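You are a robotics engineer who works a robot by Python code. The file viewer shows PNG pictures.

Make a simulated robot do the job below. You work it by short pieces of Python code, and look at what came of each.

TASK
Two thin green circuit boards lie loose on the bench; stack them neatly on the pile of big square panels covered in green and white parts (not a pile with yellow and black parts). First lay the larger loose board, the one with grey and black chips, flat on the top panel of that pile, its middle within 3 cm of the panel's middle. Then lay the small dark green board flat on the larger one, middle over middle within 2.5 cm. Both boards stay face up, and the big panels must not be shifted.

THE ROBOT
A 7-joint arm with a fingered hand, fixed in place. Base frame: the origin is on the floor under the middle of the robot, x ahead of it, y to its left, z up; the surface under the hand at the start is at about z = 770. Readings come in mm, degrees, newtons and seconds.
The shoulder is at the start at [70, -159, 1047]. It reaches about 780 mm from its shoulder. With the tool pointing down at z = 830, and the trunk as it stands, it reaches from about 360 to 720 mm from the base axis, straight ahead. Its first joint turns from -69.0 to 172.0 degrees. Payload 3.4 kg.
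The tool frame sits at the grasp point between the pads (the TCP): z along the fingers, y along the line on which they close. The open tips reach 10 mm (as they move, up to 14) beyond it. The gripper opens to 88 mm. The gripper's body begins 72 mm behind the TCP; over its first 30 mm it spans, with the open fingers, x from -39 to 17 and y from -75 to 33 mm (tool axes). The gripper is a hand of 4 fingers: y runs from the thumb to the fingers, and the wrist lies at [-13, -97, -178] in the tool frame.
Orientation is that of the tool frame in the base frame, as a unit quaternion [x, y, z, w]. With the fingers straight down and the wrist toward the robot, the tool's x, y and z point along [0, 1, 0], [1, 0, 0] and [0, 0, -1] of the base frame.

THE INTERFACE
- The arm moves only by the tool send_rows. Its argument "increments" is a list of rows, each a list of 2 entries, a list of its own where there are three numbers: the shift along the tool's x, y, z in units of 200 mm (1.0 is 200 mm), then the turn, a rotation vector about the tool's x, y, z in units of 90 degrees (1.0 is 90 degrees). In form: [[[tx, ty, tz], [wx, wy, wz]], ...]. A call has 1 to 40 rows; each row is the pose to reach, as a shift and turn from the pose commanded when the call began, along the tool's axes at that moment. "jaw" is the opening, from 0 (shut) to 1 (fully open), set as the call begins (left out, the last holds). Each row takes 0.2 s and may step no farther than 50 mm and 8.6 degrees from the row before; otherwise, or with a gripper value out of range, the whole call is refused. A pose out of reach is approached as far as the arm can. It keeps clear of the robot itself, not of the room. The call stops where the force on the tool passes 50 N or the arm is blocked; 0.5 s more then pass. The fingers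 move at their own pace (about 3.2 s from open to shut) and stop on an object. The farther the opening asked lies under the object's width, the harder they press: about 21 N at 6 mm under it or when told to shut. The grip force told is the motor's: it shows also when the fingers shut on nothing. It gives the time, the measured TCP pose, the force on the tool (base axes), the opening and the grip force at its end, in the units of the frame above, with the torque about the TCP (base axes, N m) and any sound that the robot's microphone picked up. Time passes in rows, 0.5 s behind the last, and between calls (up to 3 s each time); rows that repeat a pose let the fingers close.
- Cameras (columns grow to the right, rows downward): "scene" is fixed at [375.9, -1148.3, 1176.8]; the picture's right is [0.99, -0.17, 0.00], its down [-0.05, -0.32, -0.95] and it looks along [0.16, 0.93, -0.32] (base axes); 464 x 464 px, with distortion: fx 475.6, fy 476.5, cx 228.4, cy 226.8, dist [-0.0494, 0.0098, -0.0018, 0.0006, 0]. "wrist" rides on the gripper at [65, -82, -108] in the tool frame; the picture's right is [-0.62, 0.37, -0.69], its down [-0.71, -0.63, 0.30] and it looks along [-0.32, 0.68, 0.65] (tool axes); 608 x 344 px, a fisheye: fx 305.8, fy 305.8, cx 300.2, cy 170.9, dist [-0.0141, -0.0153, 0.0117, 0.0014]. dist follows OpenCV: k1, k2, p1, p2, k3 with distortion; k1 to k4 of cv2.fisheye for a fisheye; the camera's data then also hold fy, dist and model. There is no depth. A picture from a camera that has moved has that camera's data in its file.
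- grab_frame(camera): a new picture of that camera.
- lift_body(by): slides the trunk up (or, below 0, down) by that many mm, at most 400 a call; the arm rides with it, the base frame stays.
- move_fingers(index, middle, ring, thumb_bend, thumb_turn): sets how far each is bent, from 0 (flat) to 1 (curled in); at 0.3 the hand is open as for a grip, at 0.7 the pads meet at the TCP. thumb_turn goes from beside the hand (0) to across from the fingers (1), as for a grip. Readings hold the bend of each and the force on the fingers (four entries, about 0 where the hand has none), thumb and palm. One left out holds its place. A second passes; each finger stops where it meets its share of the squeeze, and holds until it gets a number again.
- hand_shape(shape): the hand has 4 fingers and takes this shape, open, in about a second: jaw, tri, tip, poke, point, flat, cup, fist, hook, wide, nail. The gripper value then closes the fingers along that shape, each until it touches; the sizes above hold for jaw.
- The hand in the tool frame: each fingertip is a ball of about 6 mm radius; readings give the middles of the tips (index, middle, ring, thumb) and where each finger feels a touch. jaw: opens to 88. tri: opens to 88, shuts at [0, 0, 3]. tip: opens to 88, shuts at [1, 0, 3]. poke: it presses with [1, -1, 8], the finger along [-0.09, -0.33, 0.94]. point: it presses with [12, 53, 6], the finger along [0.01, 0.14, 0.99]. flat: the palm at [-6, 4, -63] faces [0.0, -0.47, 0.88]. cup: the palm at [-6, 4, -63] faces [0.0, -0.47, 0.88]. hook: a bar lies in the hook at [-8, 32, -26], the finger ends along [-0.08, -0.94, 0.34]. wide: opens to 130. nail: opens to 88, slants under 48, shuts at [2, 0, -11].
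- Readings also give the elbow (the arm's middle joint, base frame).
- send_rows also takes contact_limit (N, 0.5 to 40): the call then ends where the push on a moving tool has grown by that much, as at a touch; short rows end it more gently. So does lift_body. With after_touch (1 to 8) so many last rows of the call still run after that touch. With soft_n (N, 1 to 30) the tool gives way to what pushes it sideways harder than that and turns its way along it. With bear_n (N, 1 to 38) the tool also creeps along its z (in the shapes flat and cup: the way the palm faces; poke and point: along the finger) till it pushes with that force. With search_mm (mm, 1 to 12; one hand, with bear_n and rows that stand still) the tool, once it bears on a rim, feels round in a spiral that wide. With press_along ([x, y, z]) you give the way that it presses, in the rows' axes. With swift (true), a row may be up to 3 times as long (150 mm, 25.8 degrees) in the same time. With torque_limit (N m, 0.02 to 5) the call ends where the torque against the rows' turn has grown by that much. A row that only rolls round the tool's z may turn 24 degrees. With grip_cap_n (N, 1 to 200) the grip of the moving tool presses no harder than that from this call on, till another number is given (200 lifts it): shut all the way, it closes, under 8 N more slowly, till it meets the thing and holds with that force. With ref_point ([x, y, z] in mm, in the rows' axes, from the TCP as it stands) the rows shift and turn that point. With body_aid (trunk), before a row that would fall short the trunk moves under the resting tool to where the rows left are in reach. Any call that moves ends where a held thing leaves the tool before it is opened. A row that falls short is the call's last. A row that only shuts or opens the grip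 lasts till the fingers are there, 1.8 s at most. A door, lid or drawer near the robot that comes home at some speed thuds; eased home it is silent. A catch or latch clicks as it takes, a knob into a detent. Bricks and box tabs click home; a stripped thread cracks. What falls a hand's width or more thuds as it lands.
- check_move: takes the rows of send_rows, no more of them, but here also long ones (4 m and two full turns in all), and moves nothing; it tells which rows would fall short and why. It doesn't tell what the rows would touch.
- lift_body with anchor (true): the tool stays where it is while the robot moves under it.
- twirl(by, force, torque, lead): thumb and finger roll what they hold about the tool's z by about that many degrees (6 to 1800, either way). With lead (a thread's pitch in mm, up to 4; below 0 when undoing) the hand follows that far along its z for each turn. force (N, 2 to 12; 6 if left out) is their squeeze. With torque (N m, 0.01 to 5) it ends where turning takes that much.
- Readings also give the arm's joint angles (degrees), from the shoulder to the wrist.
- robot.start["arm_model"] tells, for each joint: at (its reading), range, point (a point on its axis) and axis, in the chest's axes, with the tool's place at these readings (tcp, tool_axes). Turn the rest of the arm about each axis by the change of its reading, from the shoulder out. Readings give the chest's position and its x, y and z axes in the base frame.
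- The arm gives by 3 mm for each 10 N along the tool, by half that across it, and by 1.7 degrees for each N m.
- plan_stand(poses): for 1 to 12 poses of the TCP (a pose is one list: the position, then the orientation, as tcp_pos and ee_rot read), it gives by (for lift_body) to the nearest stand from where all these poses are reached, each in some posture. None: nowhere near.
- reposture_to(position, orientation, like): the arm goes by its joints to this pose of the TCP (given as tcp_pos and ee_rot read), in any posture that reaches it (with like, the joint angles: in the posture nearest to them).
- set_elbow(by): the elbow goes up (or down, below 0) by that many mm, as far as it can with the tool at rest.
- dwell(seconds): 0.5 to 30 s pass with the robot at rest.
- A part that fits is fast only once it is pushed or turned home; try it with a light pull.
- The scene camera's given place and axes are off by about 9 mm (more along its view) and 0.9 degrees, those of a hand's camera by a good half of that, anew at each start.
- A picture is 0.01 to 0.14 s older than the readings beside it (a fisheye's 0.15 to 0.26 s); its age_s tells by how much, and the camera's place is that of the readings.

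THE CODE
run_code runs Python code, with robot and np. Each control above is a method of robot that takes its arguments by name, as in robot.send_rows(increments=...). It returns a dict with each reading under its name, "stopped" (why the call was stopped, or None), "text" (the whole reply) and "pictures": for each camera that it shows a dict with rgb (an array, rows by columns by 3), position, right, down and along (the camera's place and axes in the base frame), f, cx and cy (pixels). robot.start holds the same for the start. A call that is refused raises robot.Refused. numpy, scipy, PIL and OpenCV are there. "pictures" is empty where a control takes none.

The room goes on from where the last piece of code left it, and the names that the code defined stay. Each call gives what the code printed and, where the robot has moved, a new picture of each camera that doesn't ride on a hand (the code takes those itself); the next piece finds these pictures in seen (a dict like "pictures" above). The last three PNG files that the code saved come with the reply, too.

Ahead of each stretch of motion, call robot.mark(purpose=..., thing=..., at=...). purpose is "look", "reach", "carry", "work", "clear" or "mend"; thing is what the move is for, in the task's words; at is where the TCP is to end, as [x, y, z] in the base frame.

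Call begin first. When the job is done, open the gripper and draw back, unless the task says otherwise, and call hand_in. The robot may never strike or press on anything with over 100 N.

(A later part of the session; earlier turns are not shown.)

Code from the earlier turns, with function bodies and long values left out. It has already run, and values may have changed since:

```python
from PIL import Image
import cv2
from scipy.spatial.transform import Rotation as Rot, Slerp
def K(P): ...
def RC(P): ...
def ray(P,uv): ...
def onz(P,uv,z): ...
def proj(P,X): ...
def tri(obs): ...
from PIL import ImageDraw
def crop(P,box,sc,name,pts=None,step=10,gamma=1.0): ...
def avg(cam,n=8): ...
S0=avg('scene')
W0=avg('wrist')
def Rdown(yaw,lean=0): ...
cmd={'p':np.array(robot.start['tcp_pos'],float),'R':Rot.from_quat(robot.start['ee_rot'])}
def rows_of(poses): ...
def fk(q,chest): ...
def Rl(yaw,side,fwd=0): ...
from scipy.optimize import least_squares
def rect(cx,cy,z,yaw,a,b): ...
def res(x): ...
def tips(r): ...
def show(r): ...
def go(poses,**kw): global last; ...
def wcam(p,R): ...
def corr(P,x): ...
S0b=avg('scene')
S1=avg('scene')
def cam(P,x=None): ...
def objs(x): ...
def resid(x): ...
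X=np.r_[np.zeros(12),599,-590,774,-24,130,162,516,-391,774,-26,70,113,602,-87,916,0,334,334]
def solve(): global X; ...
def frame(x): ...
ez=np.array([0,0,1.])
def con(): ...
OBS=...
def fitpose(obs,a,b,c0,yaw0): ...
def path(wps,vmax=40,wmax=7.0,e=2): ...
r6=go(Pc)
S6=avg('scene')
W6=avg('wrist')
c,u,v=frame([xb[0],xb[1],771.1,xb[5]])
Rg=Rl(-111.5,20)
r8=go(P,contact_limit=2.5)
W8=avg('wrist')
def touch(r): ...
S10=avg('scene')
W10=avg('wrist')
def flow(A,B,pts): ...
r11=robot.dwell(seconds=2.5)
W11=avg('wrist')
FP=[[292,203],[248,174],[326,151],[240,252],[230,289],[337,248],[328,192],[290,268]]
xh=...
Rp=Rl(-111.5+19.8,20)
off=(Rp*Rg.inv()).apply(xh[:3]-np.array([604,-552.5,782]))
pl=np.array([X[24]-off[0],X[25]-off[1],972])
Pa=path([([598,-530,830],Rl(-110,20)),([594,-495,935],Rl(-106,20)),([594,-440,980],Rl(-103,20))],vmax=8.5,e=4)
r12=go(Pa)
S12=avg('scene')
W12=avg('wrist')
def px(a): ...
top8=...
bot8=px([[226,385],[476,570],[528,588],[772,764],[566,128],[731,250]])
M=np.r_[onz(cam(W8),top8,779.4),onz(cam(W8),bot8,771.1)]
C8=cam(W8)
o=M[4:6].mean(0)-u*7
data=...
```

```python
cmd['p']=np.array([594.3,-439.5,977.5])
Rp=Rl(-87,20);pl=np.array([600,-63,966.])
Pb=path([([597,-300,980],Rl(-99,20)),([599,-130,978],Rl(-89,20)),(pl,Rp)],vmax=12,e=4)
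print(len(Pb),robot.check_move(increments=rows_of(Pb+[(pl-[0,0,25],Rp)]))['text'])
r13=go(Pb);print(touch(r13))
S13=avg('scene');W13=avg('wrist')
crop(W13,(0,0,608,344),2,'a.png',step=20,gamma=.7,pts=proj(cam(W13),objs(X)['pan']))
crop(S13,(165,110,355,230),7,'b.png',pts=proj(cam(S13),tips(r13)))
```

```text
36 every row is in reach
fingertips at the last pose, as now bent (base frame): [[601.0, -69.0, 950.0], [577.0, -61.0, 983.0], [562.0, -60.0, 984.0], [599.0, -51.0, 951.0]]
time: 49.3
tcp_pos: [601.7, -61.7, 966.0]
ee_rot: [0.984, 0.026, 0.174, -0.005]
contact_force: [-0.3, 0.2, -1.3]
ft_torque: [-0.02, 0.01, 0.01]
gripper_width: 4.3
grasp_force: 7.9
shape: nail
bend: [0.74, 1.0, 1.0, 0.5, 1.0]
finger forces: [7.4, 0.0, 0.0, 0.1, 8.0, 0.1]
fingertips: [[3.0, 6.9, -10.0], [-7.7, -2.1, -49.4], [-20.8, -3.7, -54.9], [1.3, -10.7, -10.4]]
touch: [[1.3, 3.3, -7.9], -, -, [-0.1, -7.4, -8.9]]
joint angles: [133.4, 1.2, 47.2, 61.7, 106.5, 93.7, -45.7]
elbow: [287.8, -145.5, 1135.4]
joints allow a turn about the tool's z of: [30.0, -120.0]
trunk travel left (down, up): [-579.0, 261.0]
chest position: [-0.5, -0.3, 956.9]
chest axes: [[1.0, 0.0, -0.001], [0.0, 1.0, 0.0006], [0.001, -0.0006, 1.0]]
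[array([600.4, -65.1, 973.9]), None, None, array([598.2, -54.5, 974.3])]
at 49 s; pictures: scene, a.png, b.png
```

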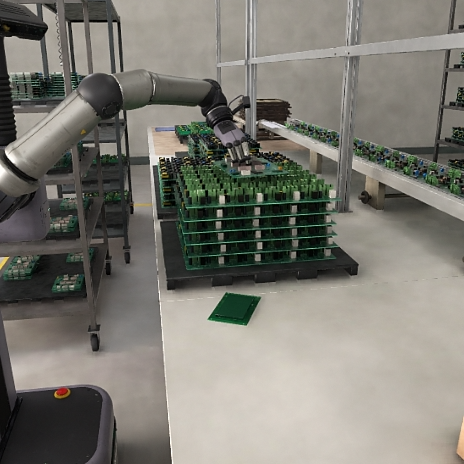

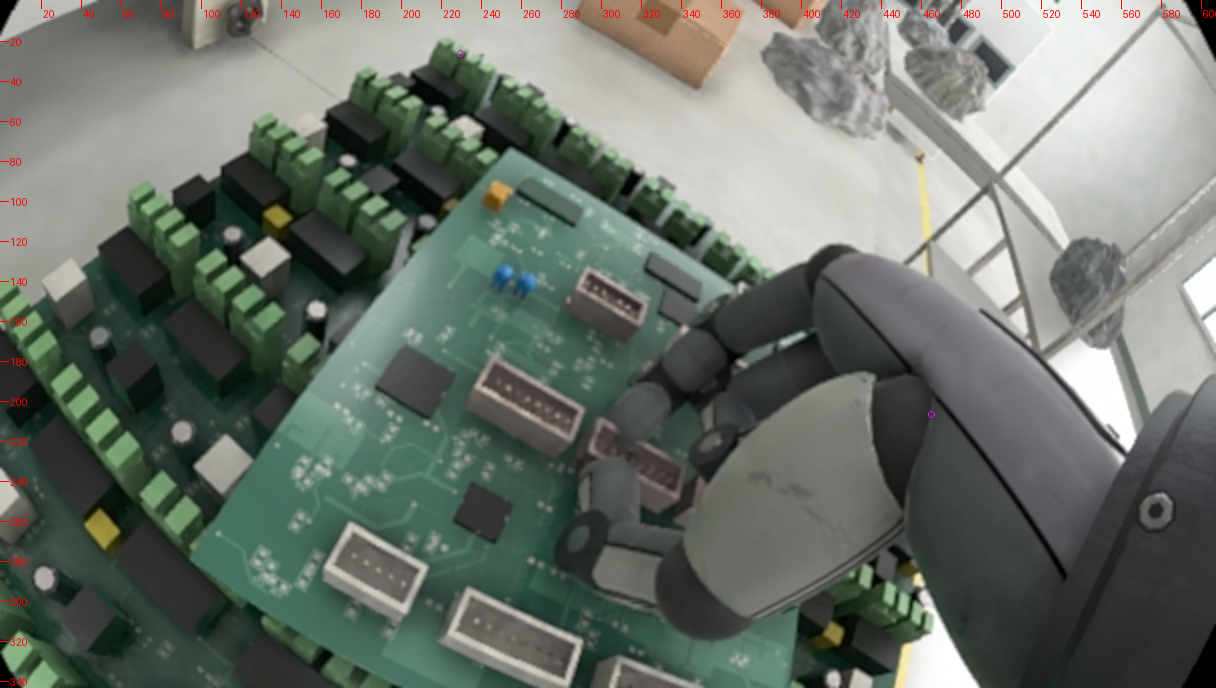

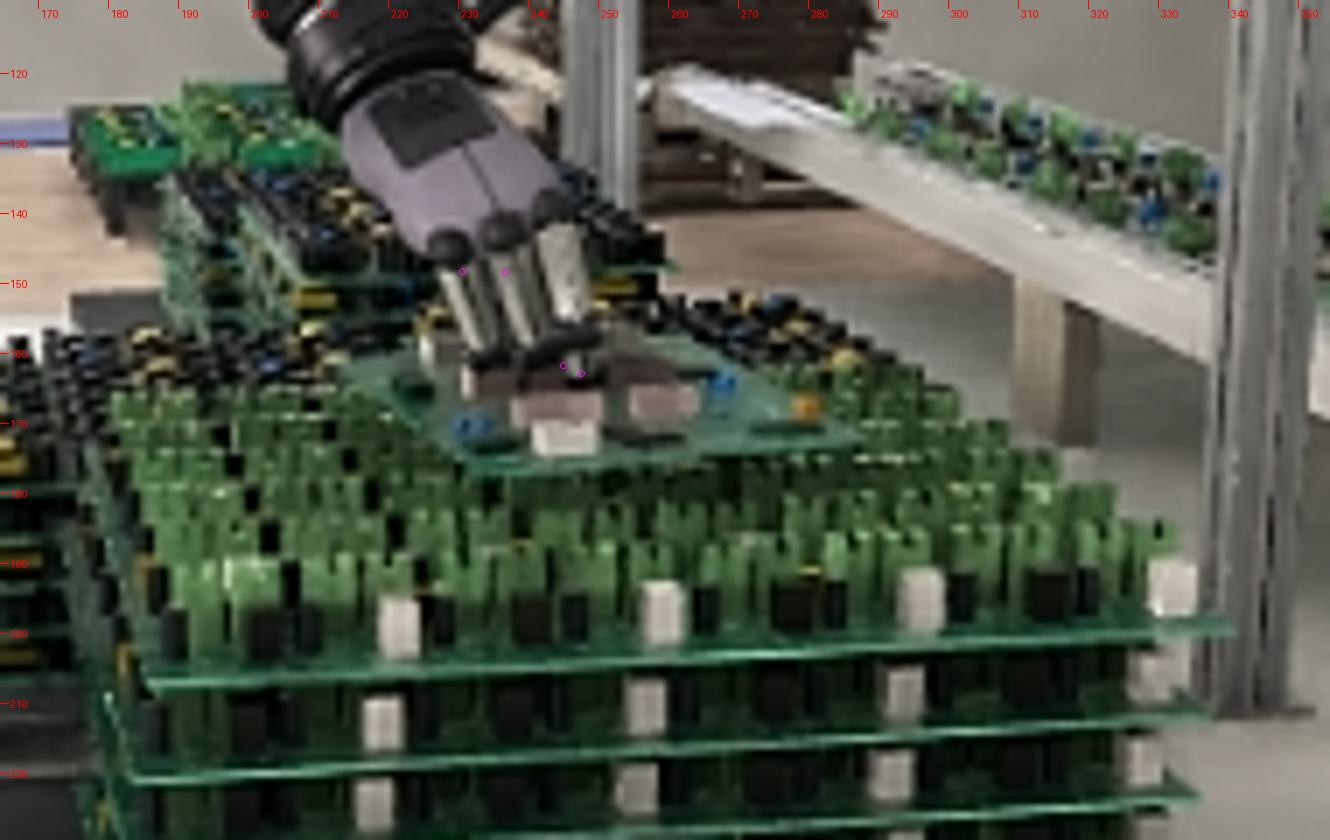

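```python
def ortho(P,z,box,sc=2.5,name=None,polys=(),gamma=.7,step=50):
    x0,x1,y0,y1=box;xs_=np.arange(x0,x1,1/sc);ys=np.arange(y1,y0,-1/sc)
    G=np.stack(np.meshgrid(xs_,ys),-1).reshape(-1,2);uv=proj(cam(P),np.c_[G,np.full(len(G),z)]).reshape(len(ys),len(xs_),2).astype(np.float32)
    a=cv2.remap((255*(P['rgb']/255.)**gamma).astype(np.uint8),uv[...,0],uv[...,1],cv2.INTER_CUBIC)
    im=Image.fromarray(a);d=ImageDraw.Draw(im)
    for x in range(int(np.ceil(x0/step))*step,x1,step):d.line([(x-x0)*sc,0,(x-x0)*sc,10],fill='red');d.text(((x-x0)*sc+2,10),str(x),fill='red')
    for y in range(int(np.ceil(y0/step))*step,y1,step):d.line([0,(y1-y)*sc,10,(y1-y)*sc],fill='red');d.text((12,(y1-y)*sc-5),str(y),fill='red')
    for q in polys:d.line([((p[0]-x0)*sc,(y1-p[1])*sc) for p in list(q)+[q[0]]],fill='magenta')
    if name:im.save(name)
    return im
xh=fitpose([(S13,0,[211.5,161.5]),(S13,2,[289,172.8]),(S13,3,[232,177]),(W13,1,[94.5,276.5]),(W13,2,[254.5,73])],130.5,161.6,[600,-78,970],0)
ortho(W13,949,(400,800,-280,120),name='a.png',polys=[objs(X)['pan']]);ortho(W0,949,(400,800,-280,120),name='b.png',polys=[objs(X)['pan']]);ortho(W0,927,(400,800,-280,120),name='c.png',polys=[objs(X)['pan']]);
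```

```text
[603.58 -75.54 968.63   2.38   0.02   8.5 ] [ 0.7 -0.3  0.7  0.1  1.7  0.3 -0.2  0.3  0.9  0.3]
at 49 s; pictures: a.png, b.png, c.png
```

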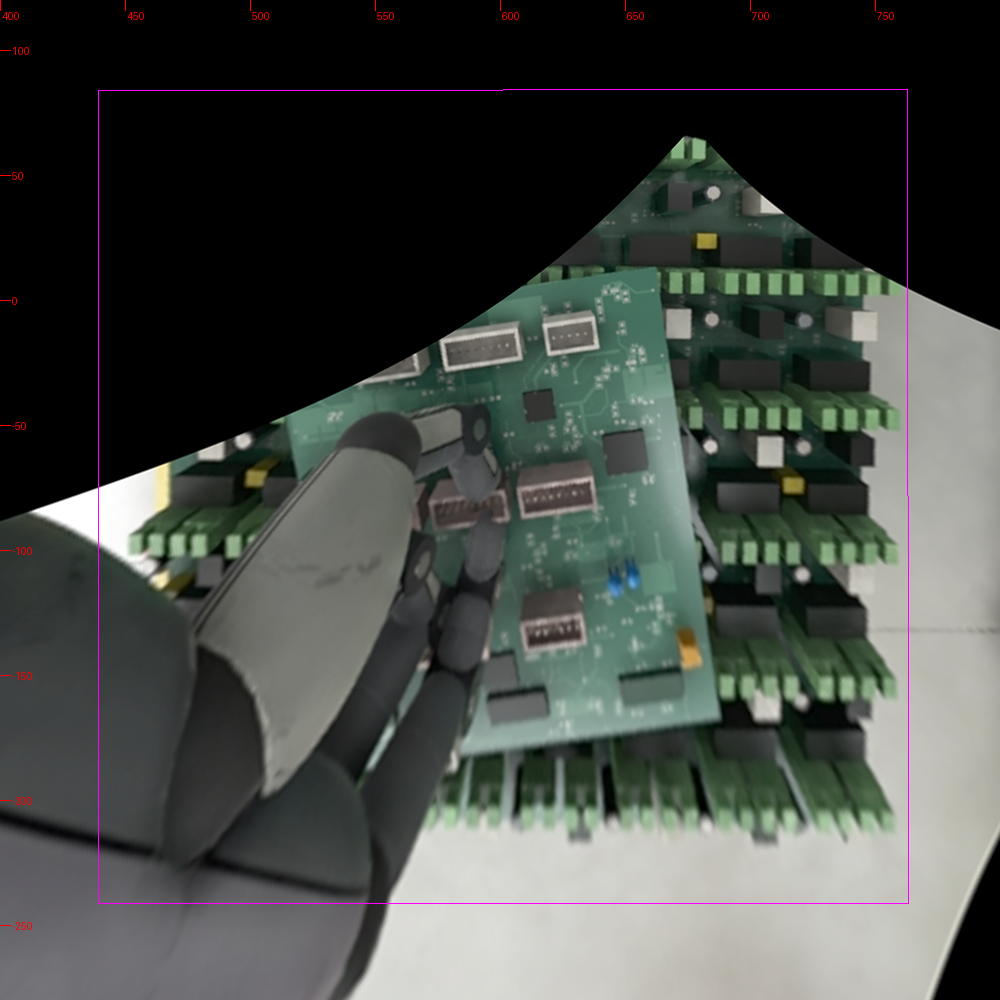

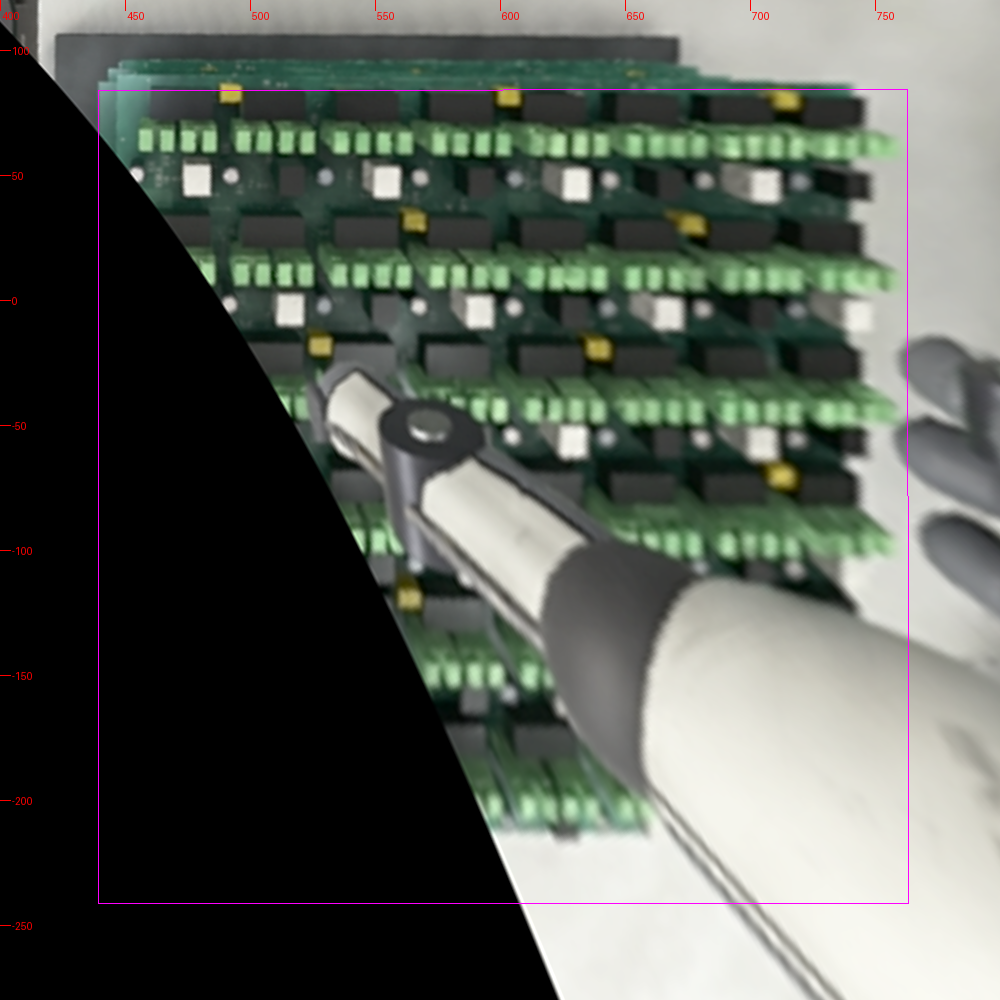

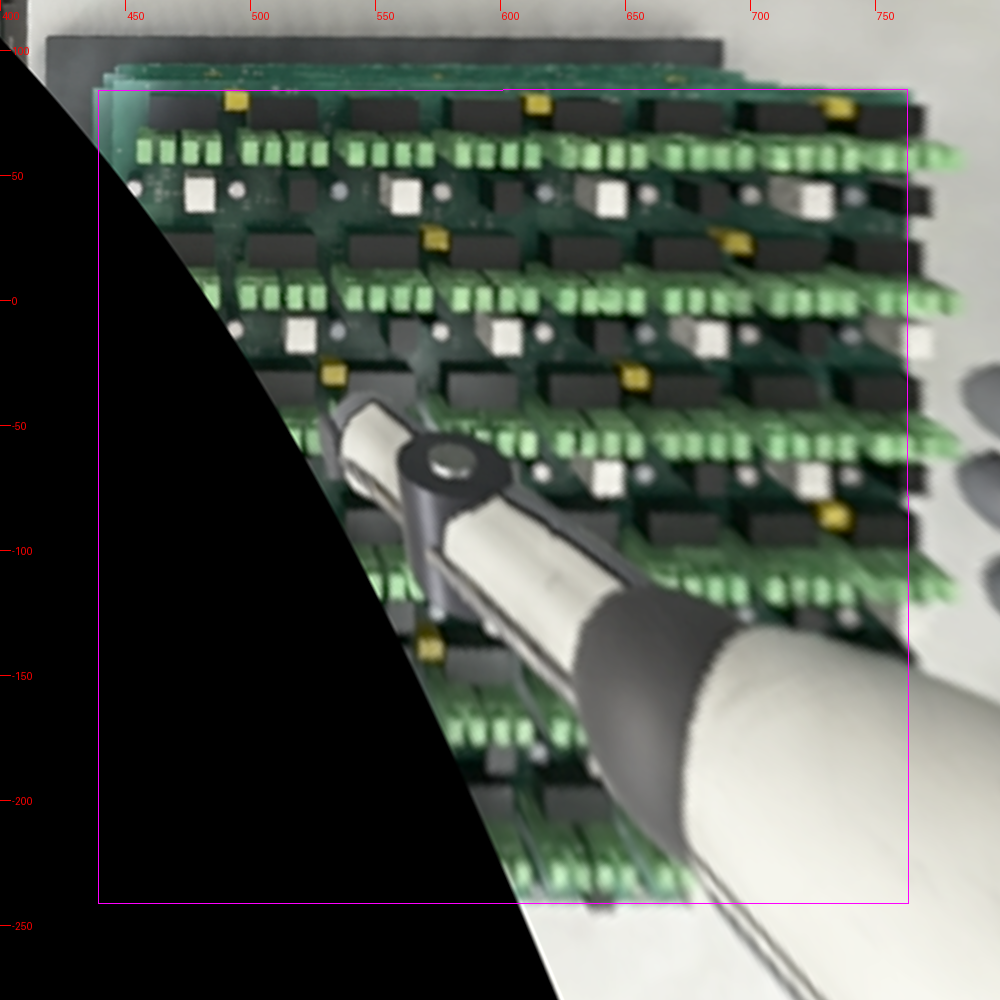

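```python
cmd['p']=np.array([601.3,-62,966.])
Rp2=Rot.from_rotvec([np.radians(-2,),0,0])*Rl(-94.5,20)
sl=Slerp([0,1],Rot.concatenate([cmd['R'],Rp2]))
P=[(cmd['p']+np.array([1.5,-.7,-8])*s,sl(s)) for s in(.06,.18,.35,.55,.74,.9,1)]
P+=[(np.array([602.8,-62.7,z]),Rp2) for z in np.arange(956.7,940,-1.3)]
r14=go(P,contact_limit=2.0);print(touch(r14))
S14=avg('scene');W14=avg('wrist')
crop(W14,(0,0,608,344),2,'a.png',step=20,gamma=.7)
crop(S14,(165,110,355,230),7,'b.png')
ortho(W14,r14['tcp_pos'][2]+3,(400,800,-280,120),name='c.png',polys=[objs(X)['pan']]);
```

```text
time: 53.3
tcp_pos: [601.9, -61.6, 946.6]
ee_rot: [0.984, -0.035, 0.175, 0.024]
contact_force: [0.1, 0.4, -0.1]
ft_torque: [0.0, -0.01, 0.0]
gripper_width: 5.2
grasp_force: 8.0
shape: nail
bend: [0.75, 1.0, 1.0, 0.5, 1.0]
finger forces: [7.2, 0.0, 0.0, 0.1, 7.7, 0.0]
fingertips: [[3.0, 6.9, -10.0], [-7.7, -2.1, -49.4], [-20.8, -3.7, -54.9], [2.3, -11.6, -12.6]]
touch: [[1.0, 2.6, -8.4], -, -, [1.2, -7.2, -8.1]]
joint angles: [129.6, -2.9, 45.3, 56.4, 107.1, 97.8, -40.9]
elbow: [300.2, -125.7, 1118.2]
joints allow a turn about the tool's z of: [30.0, -130.0]
trunk travel left (down, up): [-579.0, 261.0]
chest position: [-0.5, -0.2, 956.9]
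chest axes: [[1.0, 0.0, -0.001], [0.0, 1.0, 0.0004], [0.001, -0.0004, 1.0]]
stopped in row 17: the force on the tool changed by as much as was asked; the commanded pose now lies on the row's line, as far along as the tool got
[array([599.8, -63.8, 954.9]), None, None, array([600.8, -54. , 954.4])]
at 53 s; pictures: scene, a.png, b.png, c.png
```

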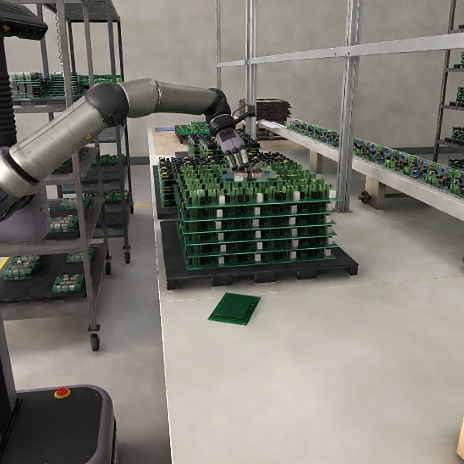

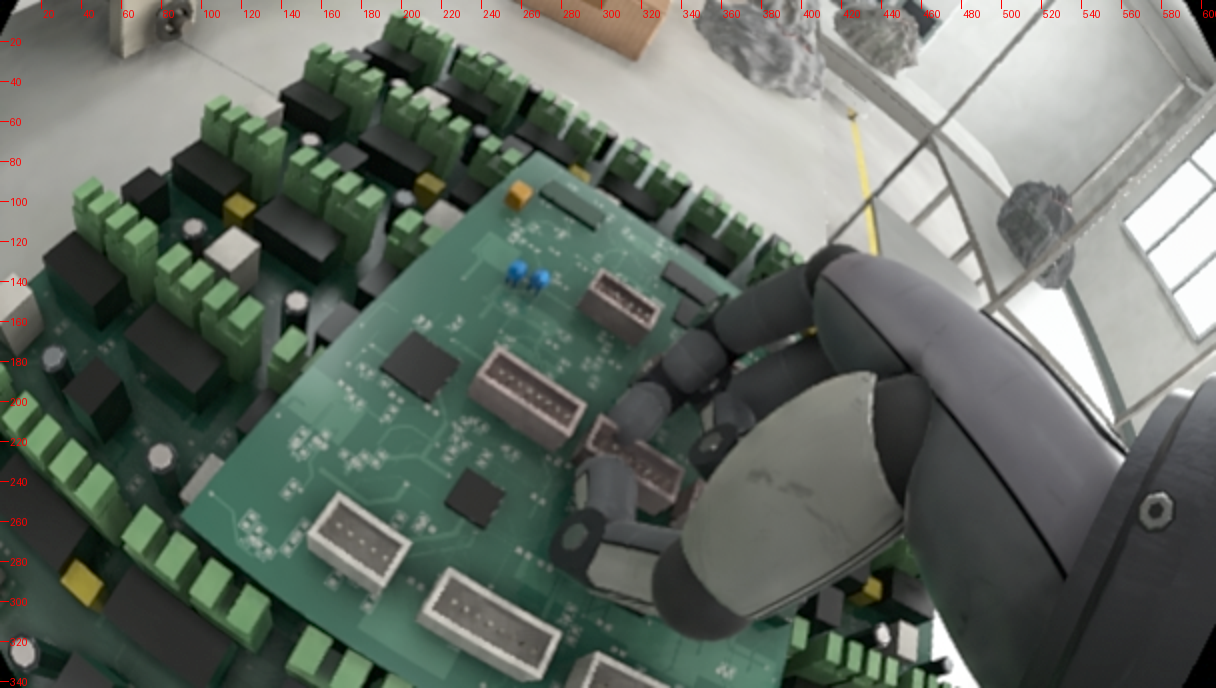

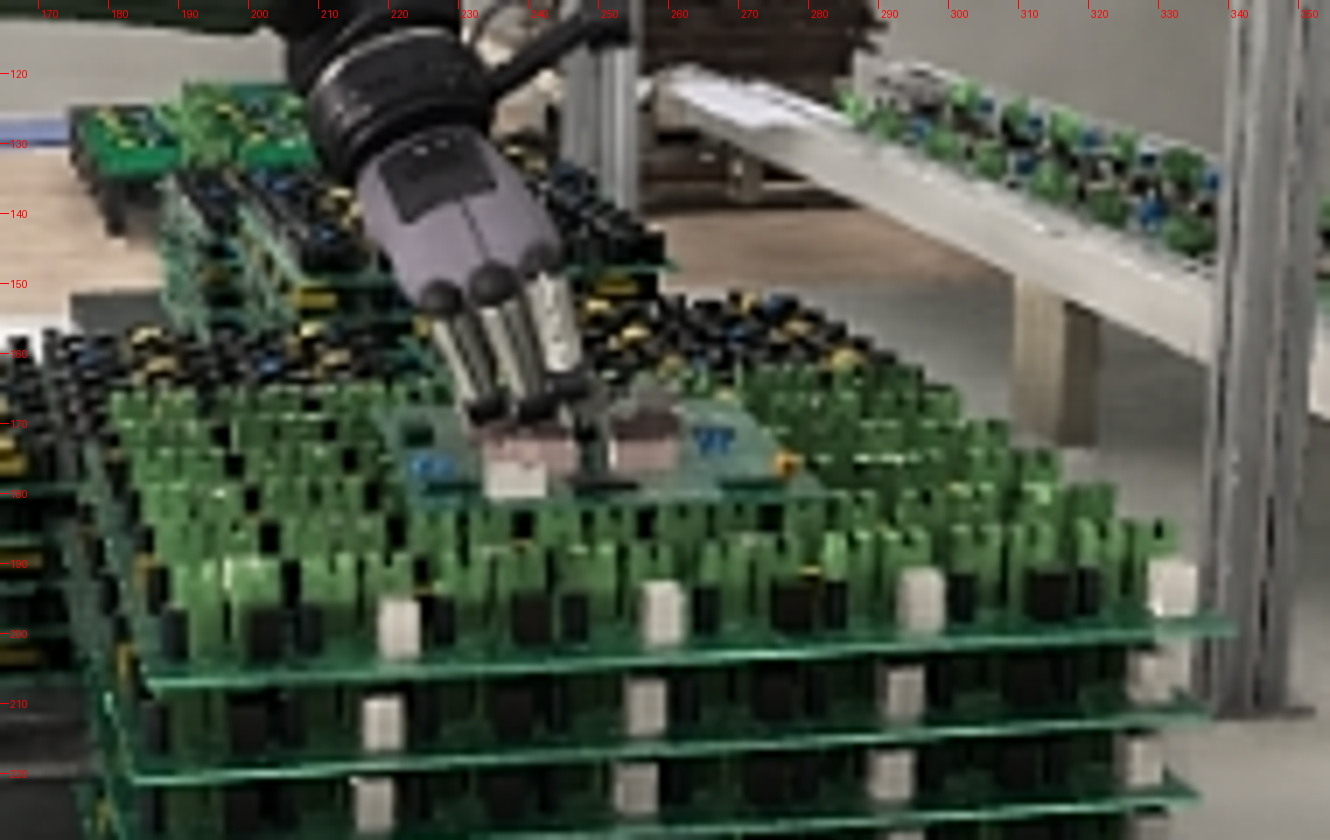

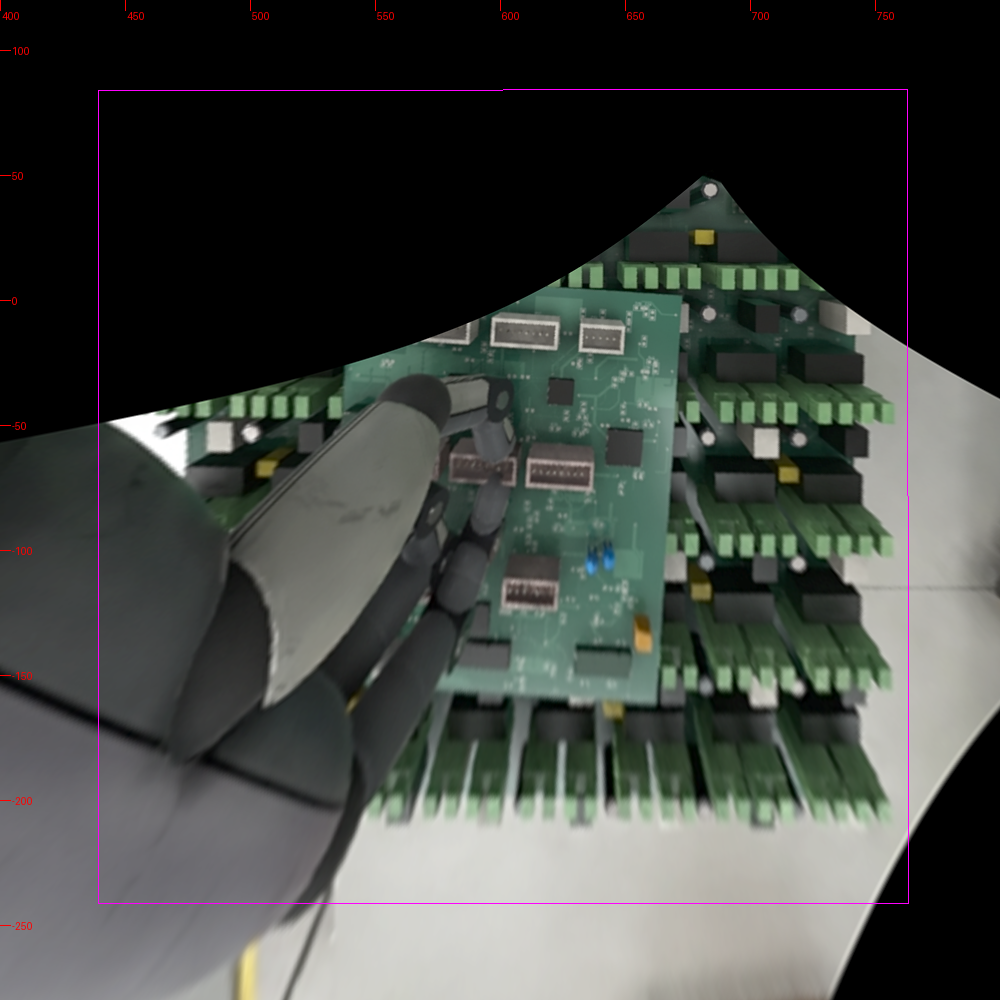

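```python
cmd['R']=Rp2
p=cmd['p'].copy()
robot.mark(purpose='clear',thing='larger loose board',at=(p+[-5,-10,50]).round().tolist())
P=[(p,Rp2)]*4+[(p+[0,0,h],Rp2) for h in(2,8,20)]+[(p+[-2,-3,36],Rp2),(p+[-5,-10,50],Rp2)]
r15=go(P,jaw=20/88)
S15=avg('scene');W15=avg('wrist')
ortho(W15,950,(400,800,-280,120),name='c.png',polys=[objs(X)['pan']]);
Rs=Rl(-26.6,7)
Pn=path([([565,-220,1015],Rl(-62,14)),([525,-365,970],Rl(-35,9)),([514,-376,875],Rs)],vmax=40,e=2)
print(len(Pn),np.array([p for p,R in Pn]).round().tolist(),robot.check_move(increments=rows_of(Pn+[([514,-374,820],Rs),([514,-374,763],Rs)]))['text'])
for nm,P,W,r in(('a.png',S6,W6,r6),('b.png',S12,W12,r12)):
    R=Rot.from_quat(r['ee_rot']);C=cam(W);pts=[C['position']-C['along']*d for d in(0,10,20,30)]
    uv=proj(cam(P),pts);u0,v0=uv[1].astype(int);crop(P,(u0-40,v0-30,u0+30,v0+30),12,nm,pts=uv,gamma=.7)
```

```text
time: 56.5
tcp_pos: [598.0, -73.1, 999.1]
ee_rot: [0.984, -0.034, 0.175, 0.024]
contact_force: [0.6, -0.4, 0.0]
ft_torque: [-0.01, -0.03, 0.0]
gripper_width: 20.1
grasp_force: 0.1
shape: nail
bend: [0.71, 0.93, 0.95, 0.5, 1.0]
finger forces: [0.0, 0.0, 0.0, 0.0, 0.1, 0.0]
fingertips: [[2.2, 16.2, -9.9], [-6.9, -3.4, -39.5], [-20.2, -7.0, -46.9], [1.8, -16.8, -12.3]]
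joint angles: [133.0, -2.3, 46.3, 52.2, 107.2, 101.7, -47.1]
elbow: [285.9, -127.1, 1131.6]
joints allow a turn about the tool's z of: [20.0, -130.0]
trunk travel left (down, up): [-579.0, 261.0]
chest position: [-0.5, -0.3, 956.9]
chest axes: [[1.0, 0.0, -0.0009], [0.0, 1.0, 0.0005], [0.0009, -0.0005, 1.0]]
14 [[595.0, -80.0, 1000.0], [592.0, -98.0, 1005.0], [586.0, -126.0, 1011.0], [580.0, -155.0, 1014.0], [573.0, -185.0, 1015.0], [566.0, -216.0, 1015.0], [557.0, -252.0, 1013.0], [547.0, -295.0, 1004.0], [536.0, -334.0, 992.0], [527.0, -360.0, 977.0], [522.0, -369.0, 956.0], [517.0, -374.0, 920.0], [515.0, -376.0, 890.0], [514.0, -376.0, 875.0]] every row is in reach
fingertips at the last pose, as now bent (base frame): [[529.0, -382.0, 774.0], [506.0, -384.0, 802.0], [497.0, -396.0, 808.0], [499.0, -367.0, 776.0]]
at 57 s; pictures: scene, c.png, a.png, b.png
```

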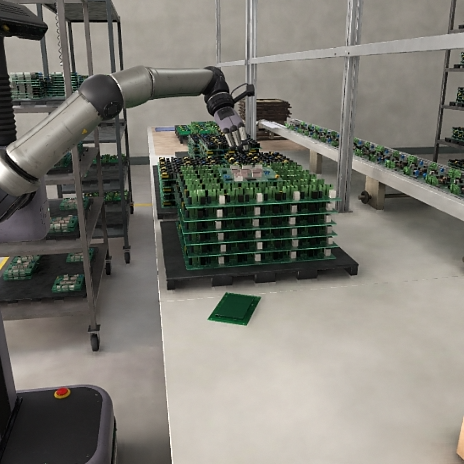

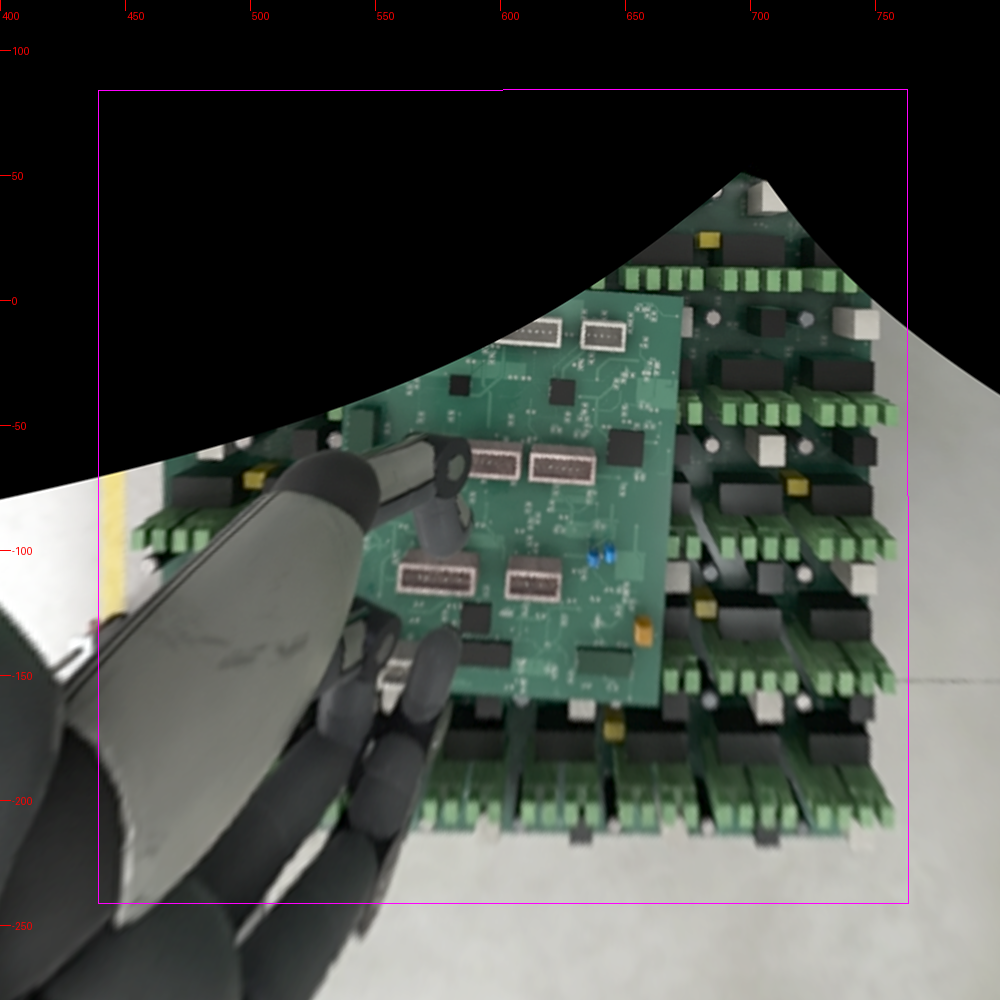

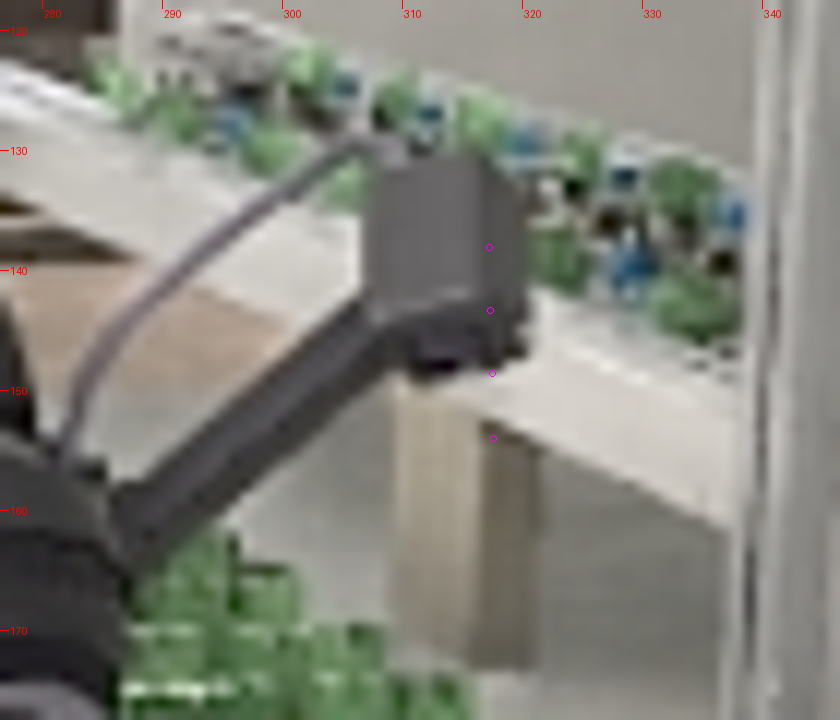

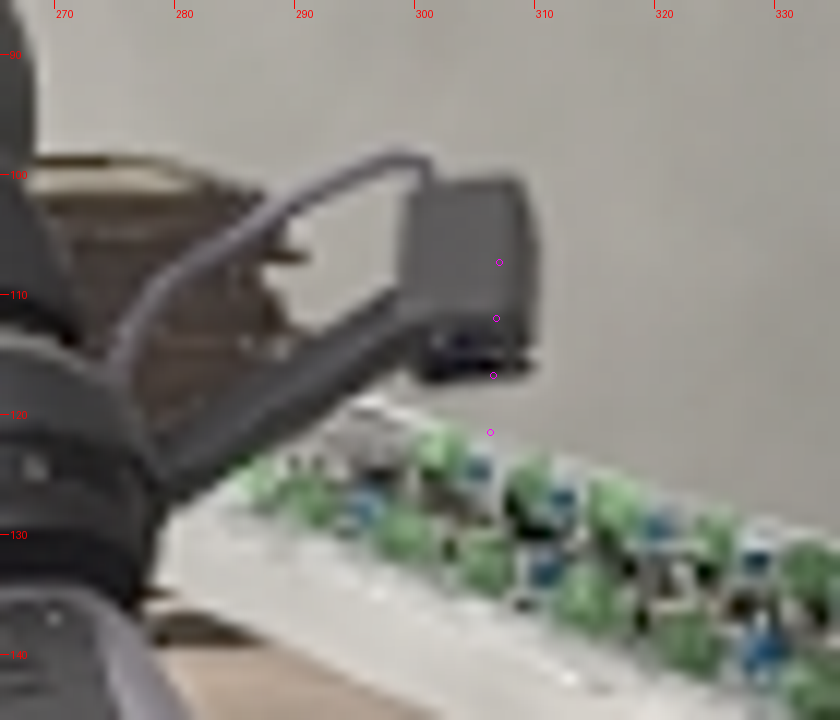

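```python
robot.mark(purpose='reach',thing='small dark green board',at=[514,-374,768])
r16=go(Pn,jaw=60/88)
S16=avg('scene');W16=avg('wrist',16);T16=tips(r16)
crop(W16,(0,0,608,344),2,'a.png',step=20,gamma=.6,pts=proj(cam(W16),objs(X)['sm']))
ortho(W16,770.5,(430,600,-470,-290),sc=6,name='c.png',polys=[objs(X)['sm']],gamma=.5,step=10);
```

```text
time: 60.6
tcp_pos: [515.0, -376.9, 875.6]
ee_rot: [0.851, 0.522, 0.051, -0.032]
contact_force: [-0.2, 0.7, 0.7]
ft_torque: [0.01, 0.02, -0.01]
gripper_width: 59.8
grasp_force: 0.0
shape: nail
bend: [0.46, 0.93, 0.95, 0.38, 1.0]
finger forces: [0.0, 0.0, 0.1, 0.0, 0.1, 0.0]
fingertips: [[0.3, 36.4, -3.0], [-6.9, -3.4, -39.5], [-20.2, -7.0, -46.9], [0.2, -35.9, -5.4]]
joint angles: [151.7, 76.8, 37.0, 100.6, 79.7, 65.7, -128.3]
elbow: [128.8, -427.4, 1016.9]
joints allow a turn about the tool's z of: [130.0, -30.0]
trunk travel left (down, up): [-579.0, 261.0]
chest position: [1.0, -2.5, 956.8]
chest axes: [[1.0, 0.0, -0.0003], [0.0, 1.0, 0.0018], [0.0003, -0.0018, 1.0]]
at 61 s; pictures: scene, a.png, c.png
```

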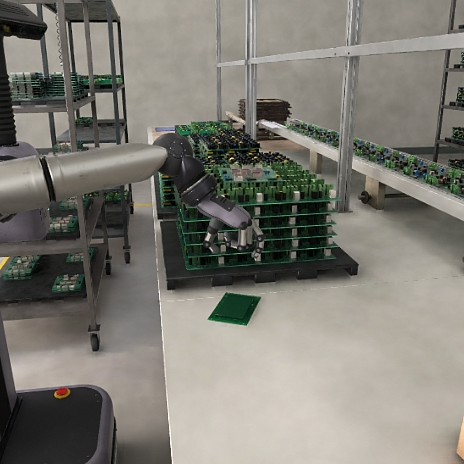

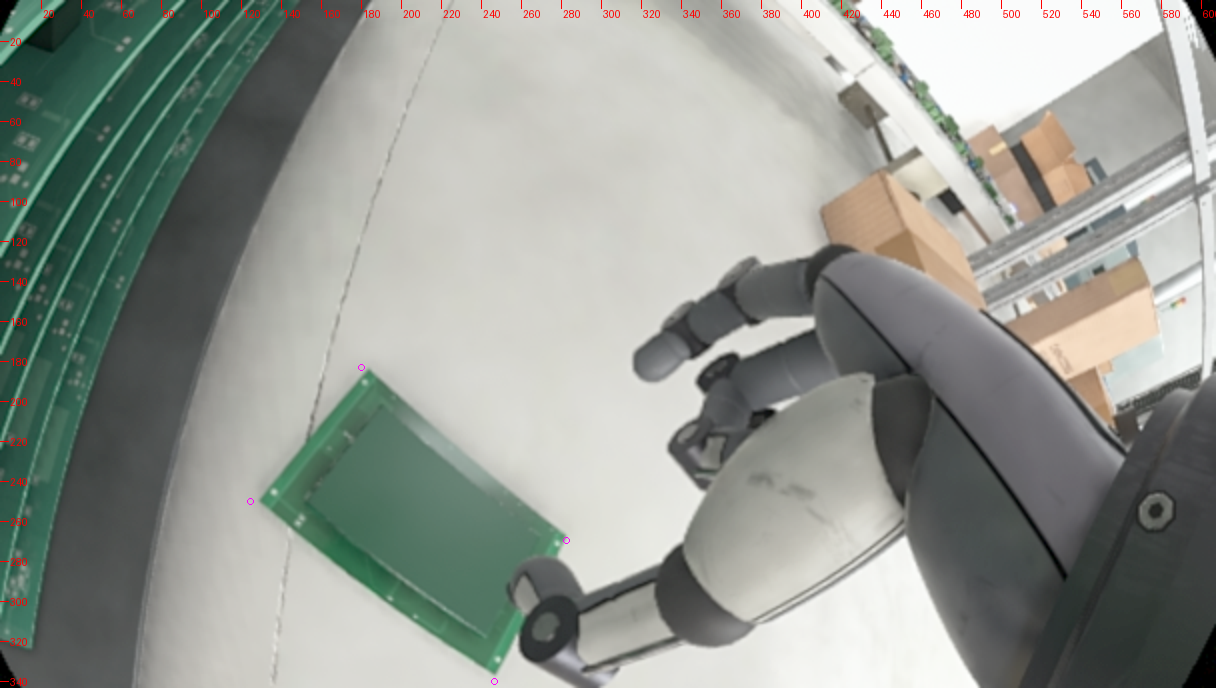

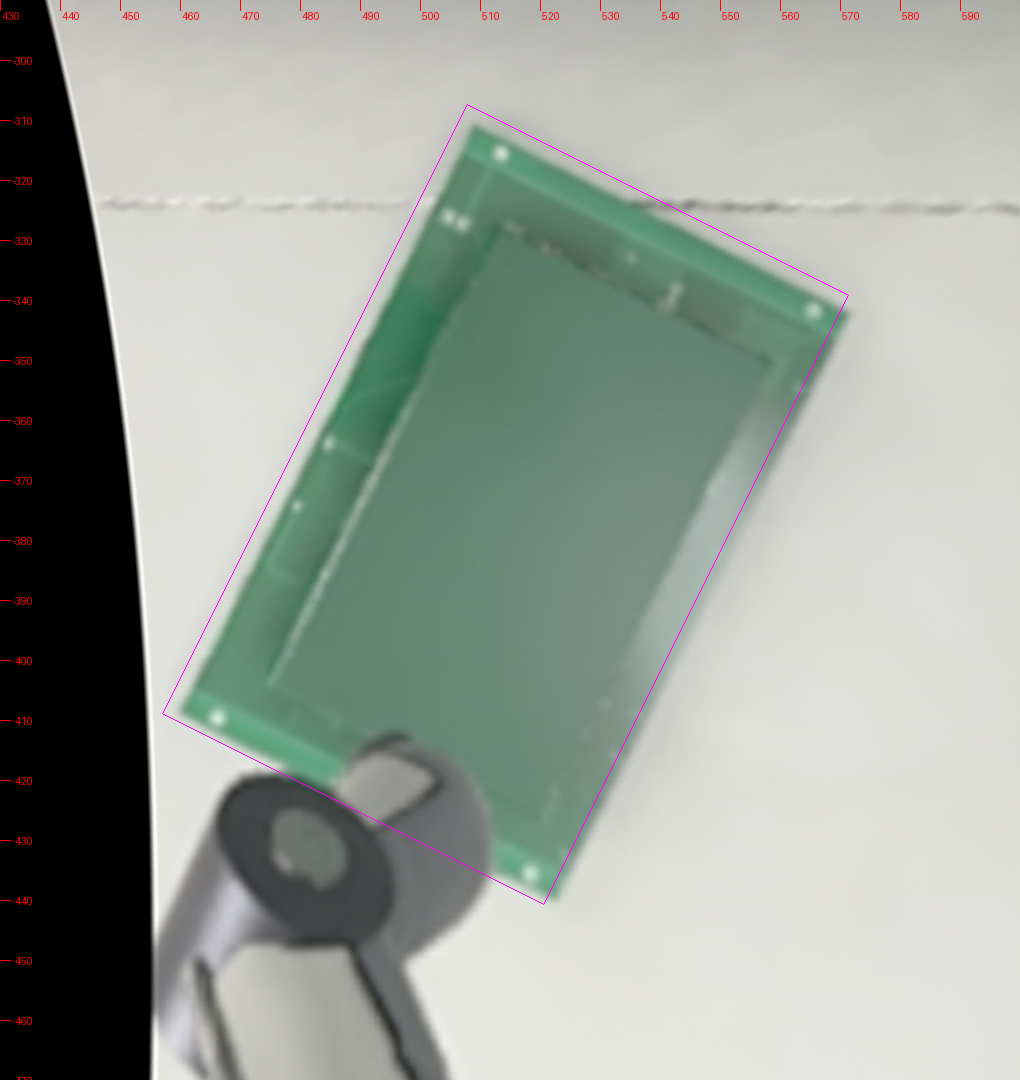

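```python
for i,uv in enumerate(proj(cam(W16),[[508.6,-310.6,770.5],[571.8,-342.3,770.5],[522.3,-440,770.5],[459.6,-408.4,770.5]])): OBS.append((W16,'sm',i,uv,1.0))
solve()
crop(S16,(190,205,280,275),14,'a.png',gamma=.6,pts=proj(cam(S16),T16[[0,3]]))
crop(W16,(120,150,370,344),5,'b.png',gamma=.6,pts=proj(cam(W16),T16[[0,3]]))
Sm=dict(S0);Sm['rgb']=np.mean([P['rgb'] for P in(S0,S0b,S1,S12,S13,S14,S15)],0)
Sm['rgb']=np.clip(Sm['rgb']*2.6,0,255).astype(np.uint8);crop(Sm,(200,283,270,333),16,'c.png',step=5)
print(onz(cam(W16),[[0,155],[20,104],[50,50],[87,0]],927))
pw=proj(cam(W16),[[474.5,-404,770.5],[520,-427,770.5],[558.3,-350.5,770.5]])
for a,b in zip(pw,([214.5,313.7],[242.3,318],[253.5,297.5])):print(tri([(cam(W16),a),(cam(S0),np.array(b))]))
```

```text
scene [-3.8  -5.92  6.69  0.7   0.03  0.46] +- [2.7  2.54 2.49 0.15 0.18 0.16]
wrist [-2.02  0.17  0.21  0.48 -0.14  0.07] +- [0.64 0.61 1.2  0.16 0.17 0.21]
big [ 597.22 -581.33  771.11  -25.16  130.7   161.92] +- [0.56 0.7  0.54 0.21 0.7  0.95]
sm [ 514.77 -374.7   770.35  -26.79   70.79  110.58] +- [0.56 0.6  0.73 0.32 0.68 0.84]
pan [600.92 -78.45 927.22   0.23 323.88 326.56] +- [1.87 3.62 2.37 0.32 3.04 7.32]
[ 0.9  0.8  0.2  0.4  0.2 -0.6  1.5  0.9  0.  -1.1 -0.  -0.6  0.4  0.  -0.5  0.1  0.6  0.1 -0.2  0.2  0.1 -0.2 -0.4  0.3 -0.3 -0.2 -0.  -0.4  0.1  0.   0.3
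 -0.   0.  -0.6 -0.   1.1  0.1  0.5 -0.3 -1.2  0.6 -0.5 -0.6 -0.8  1.3 -0.4 -0.9 -0.3  0.3 -0.5 -0.9  0.2  0.2  0.3  0.5 -0.4 -0.5  0.1 -0.9  0.9 -1.3  0.6
 -0.3 -0.2 -0.3  0.2  0.3  0.4  0.1  0.6 -0.8 -1.2  0.8  1.2  0.   0.8 -0.7  0.1  0.1  1.4 -0.4  0.2 -0.3  0.4  0. ]
[[ 486.6  -262.53  927.  ]
 [ 499.49 -260.94  927.  ]
 [ 517.12 -259.38  927.  ]
 [ 540.74 -257.82  927.  ]]
(array([ 473.58, -401.31,  775.64]), [array([-0.1,  0.9]), array([ 0.4, -0.1])])
(array([ 518.46, -424.13,  775.08]), [array([-0.1,  0.4]), array([ 0.2, -0.1])])
(array([ 555.57, -349.37,  774.38]), [array([-0.3,  1.2]), array([ 0.5, -0.3])])
at 61 s; pictures: a.png, b.png, c.png
```

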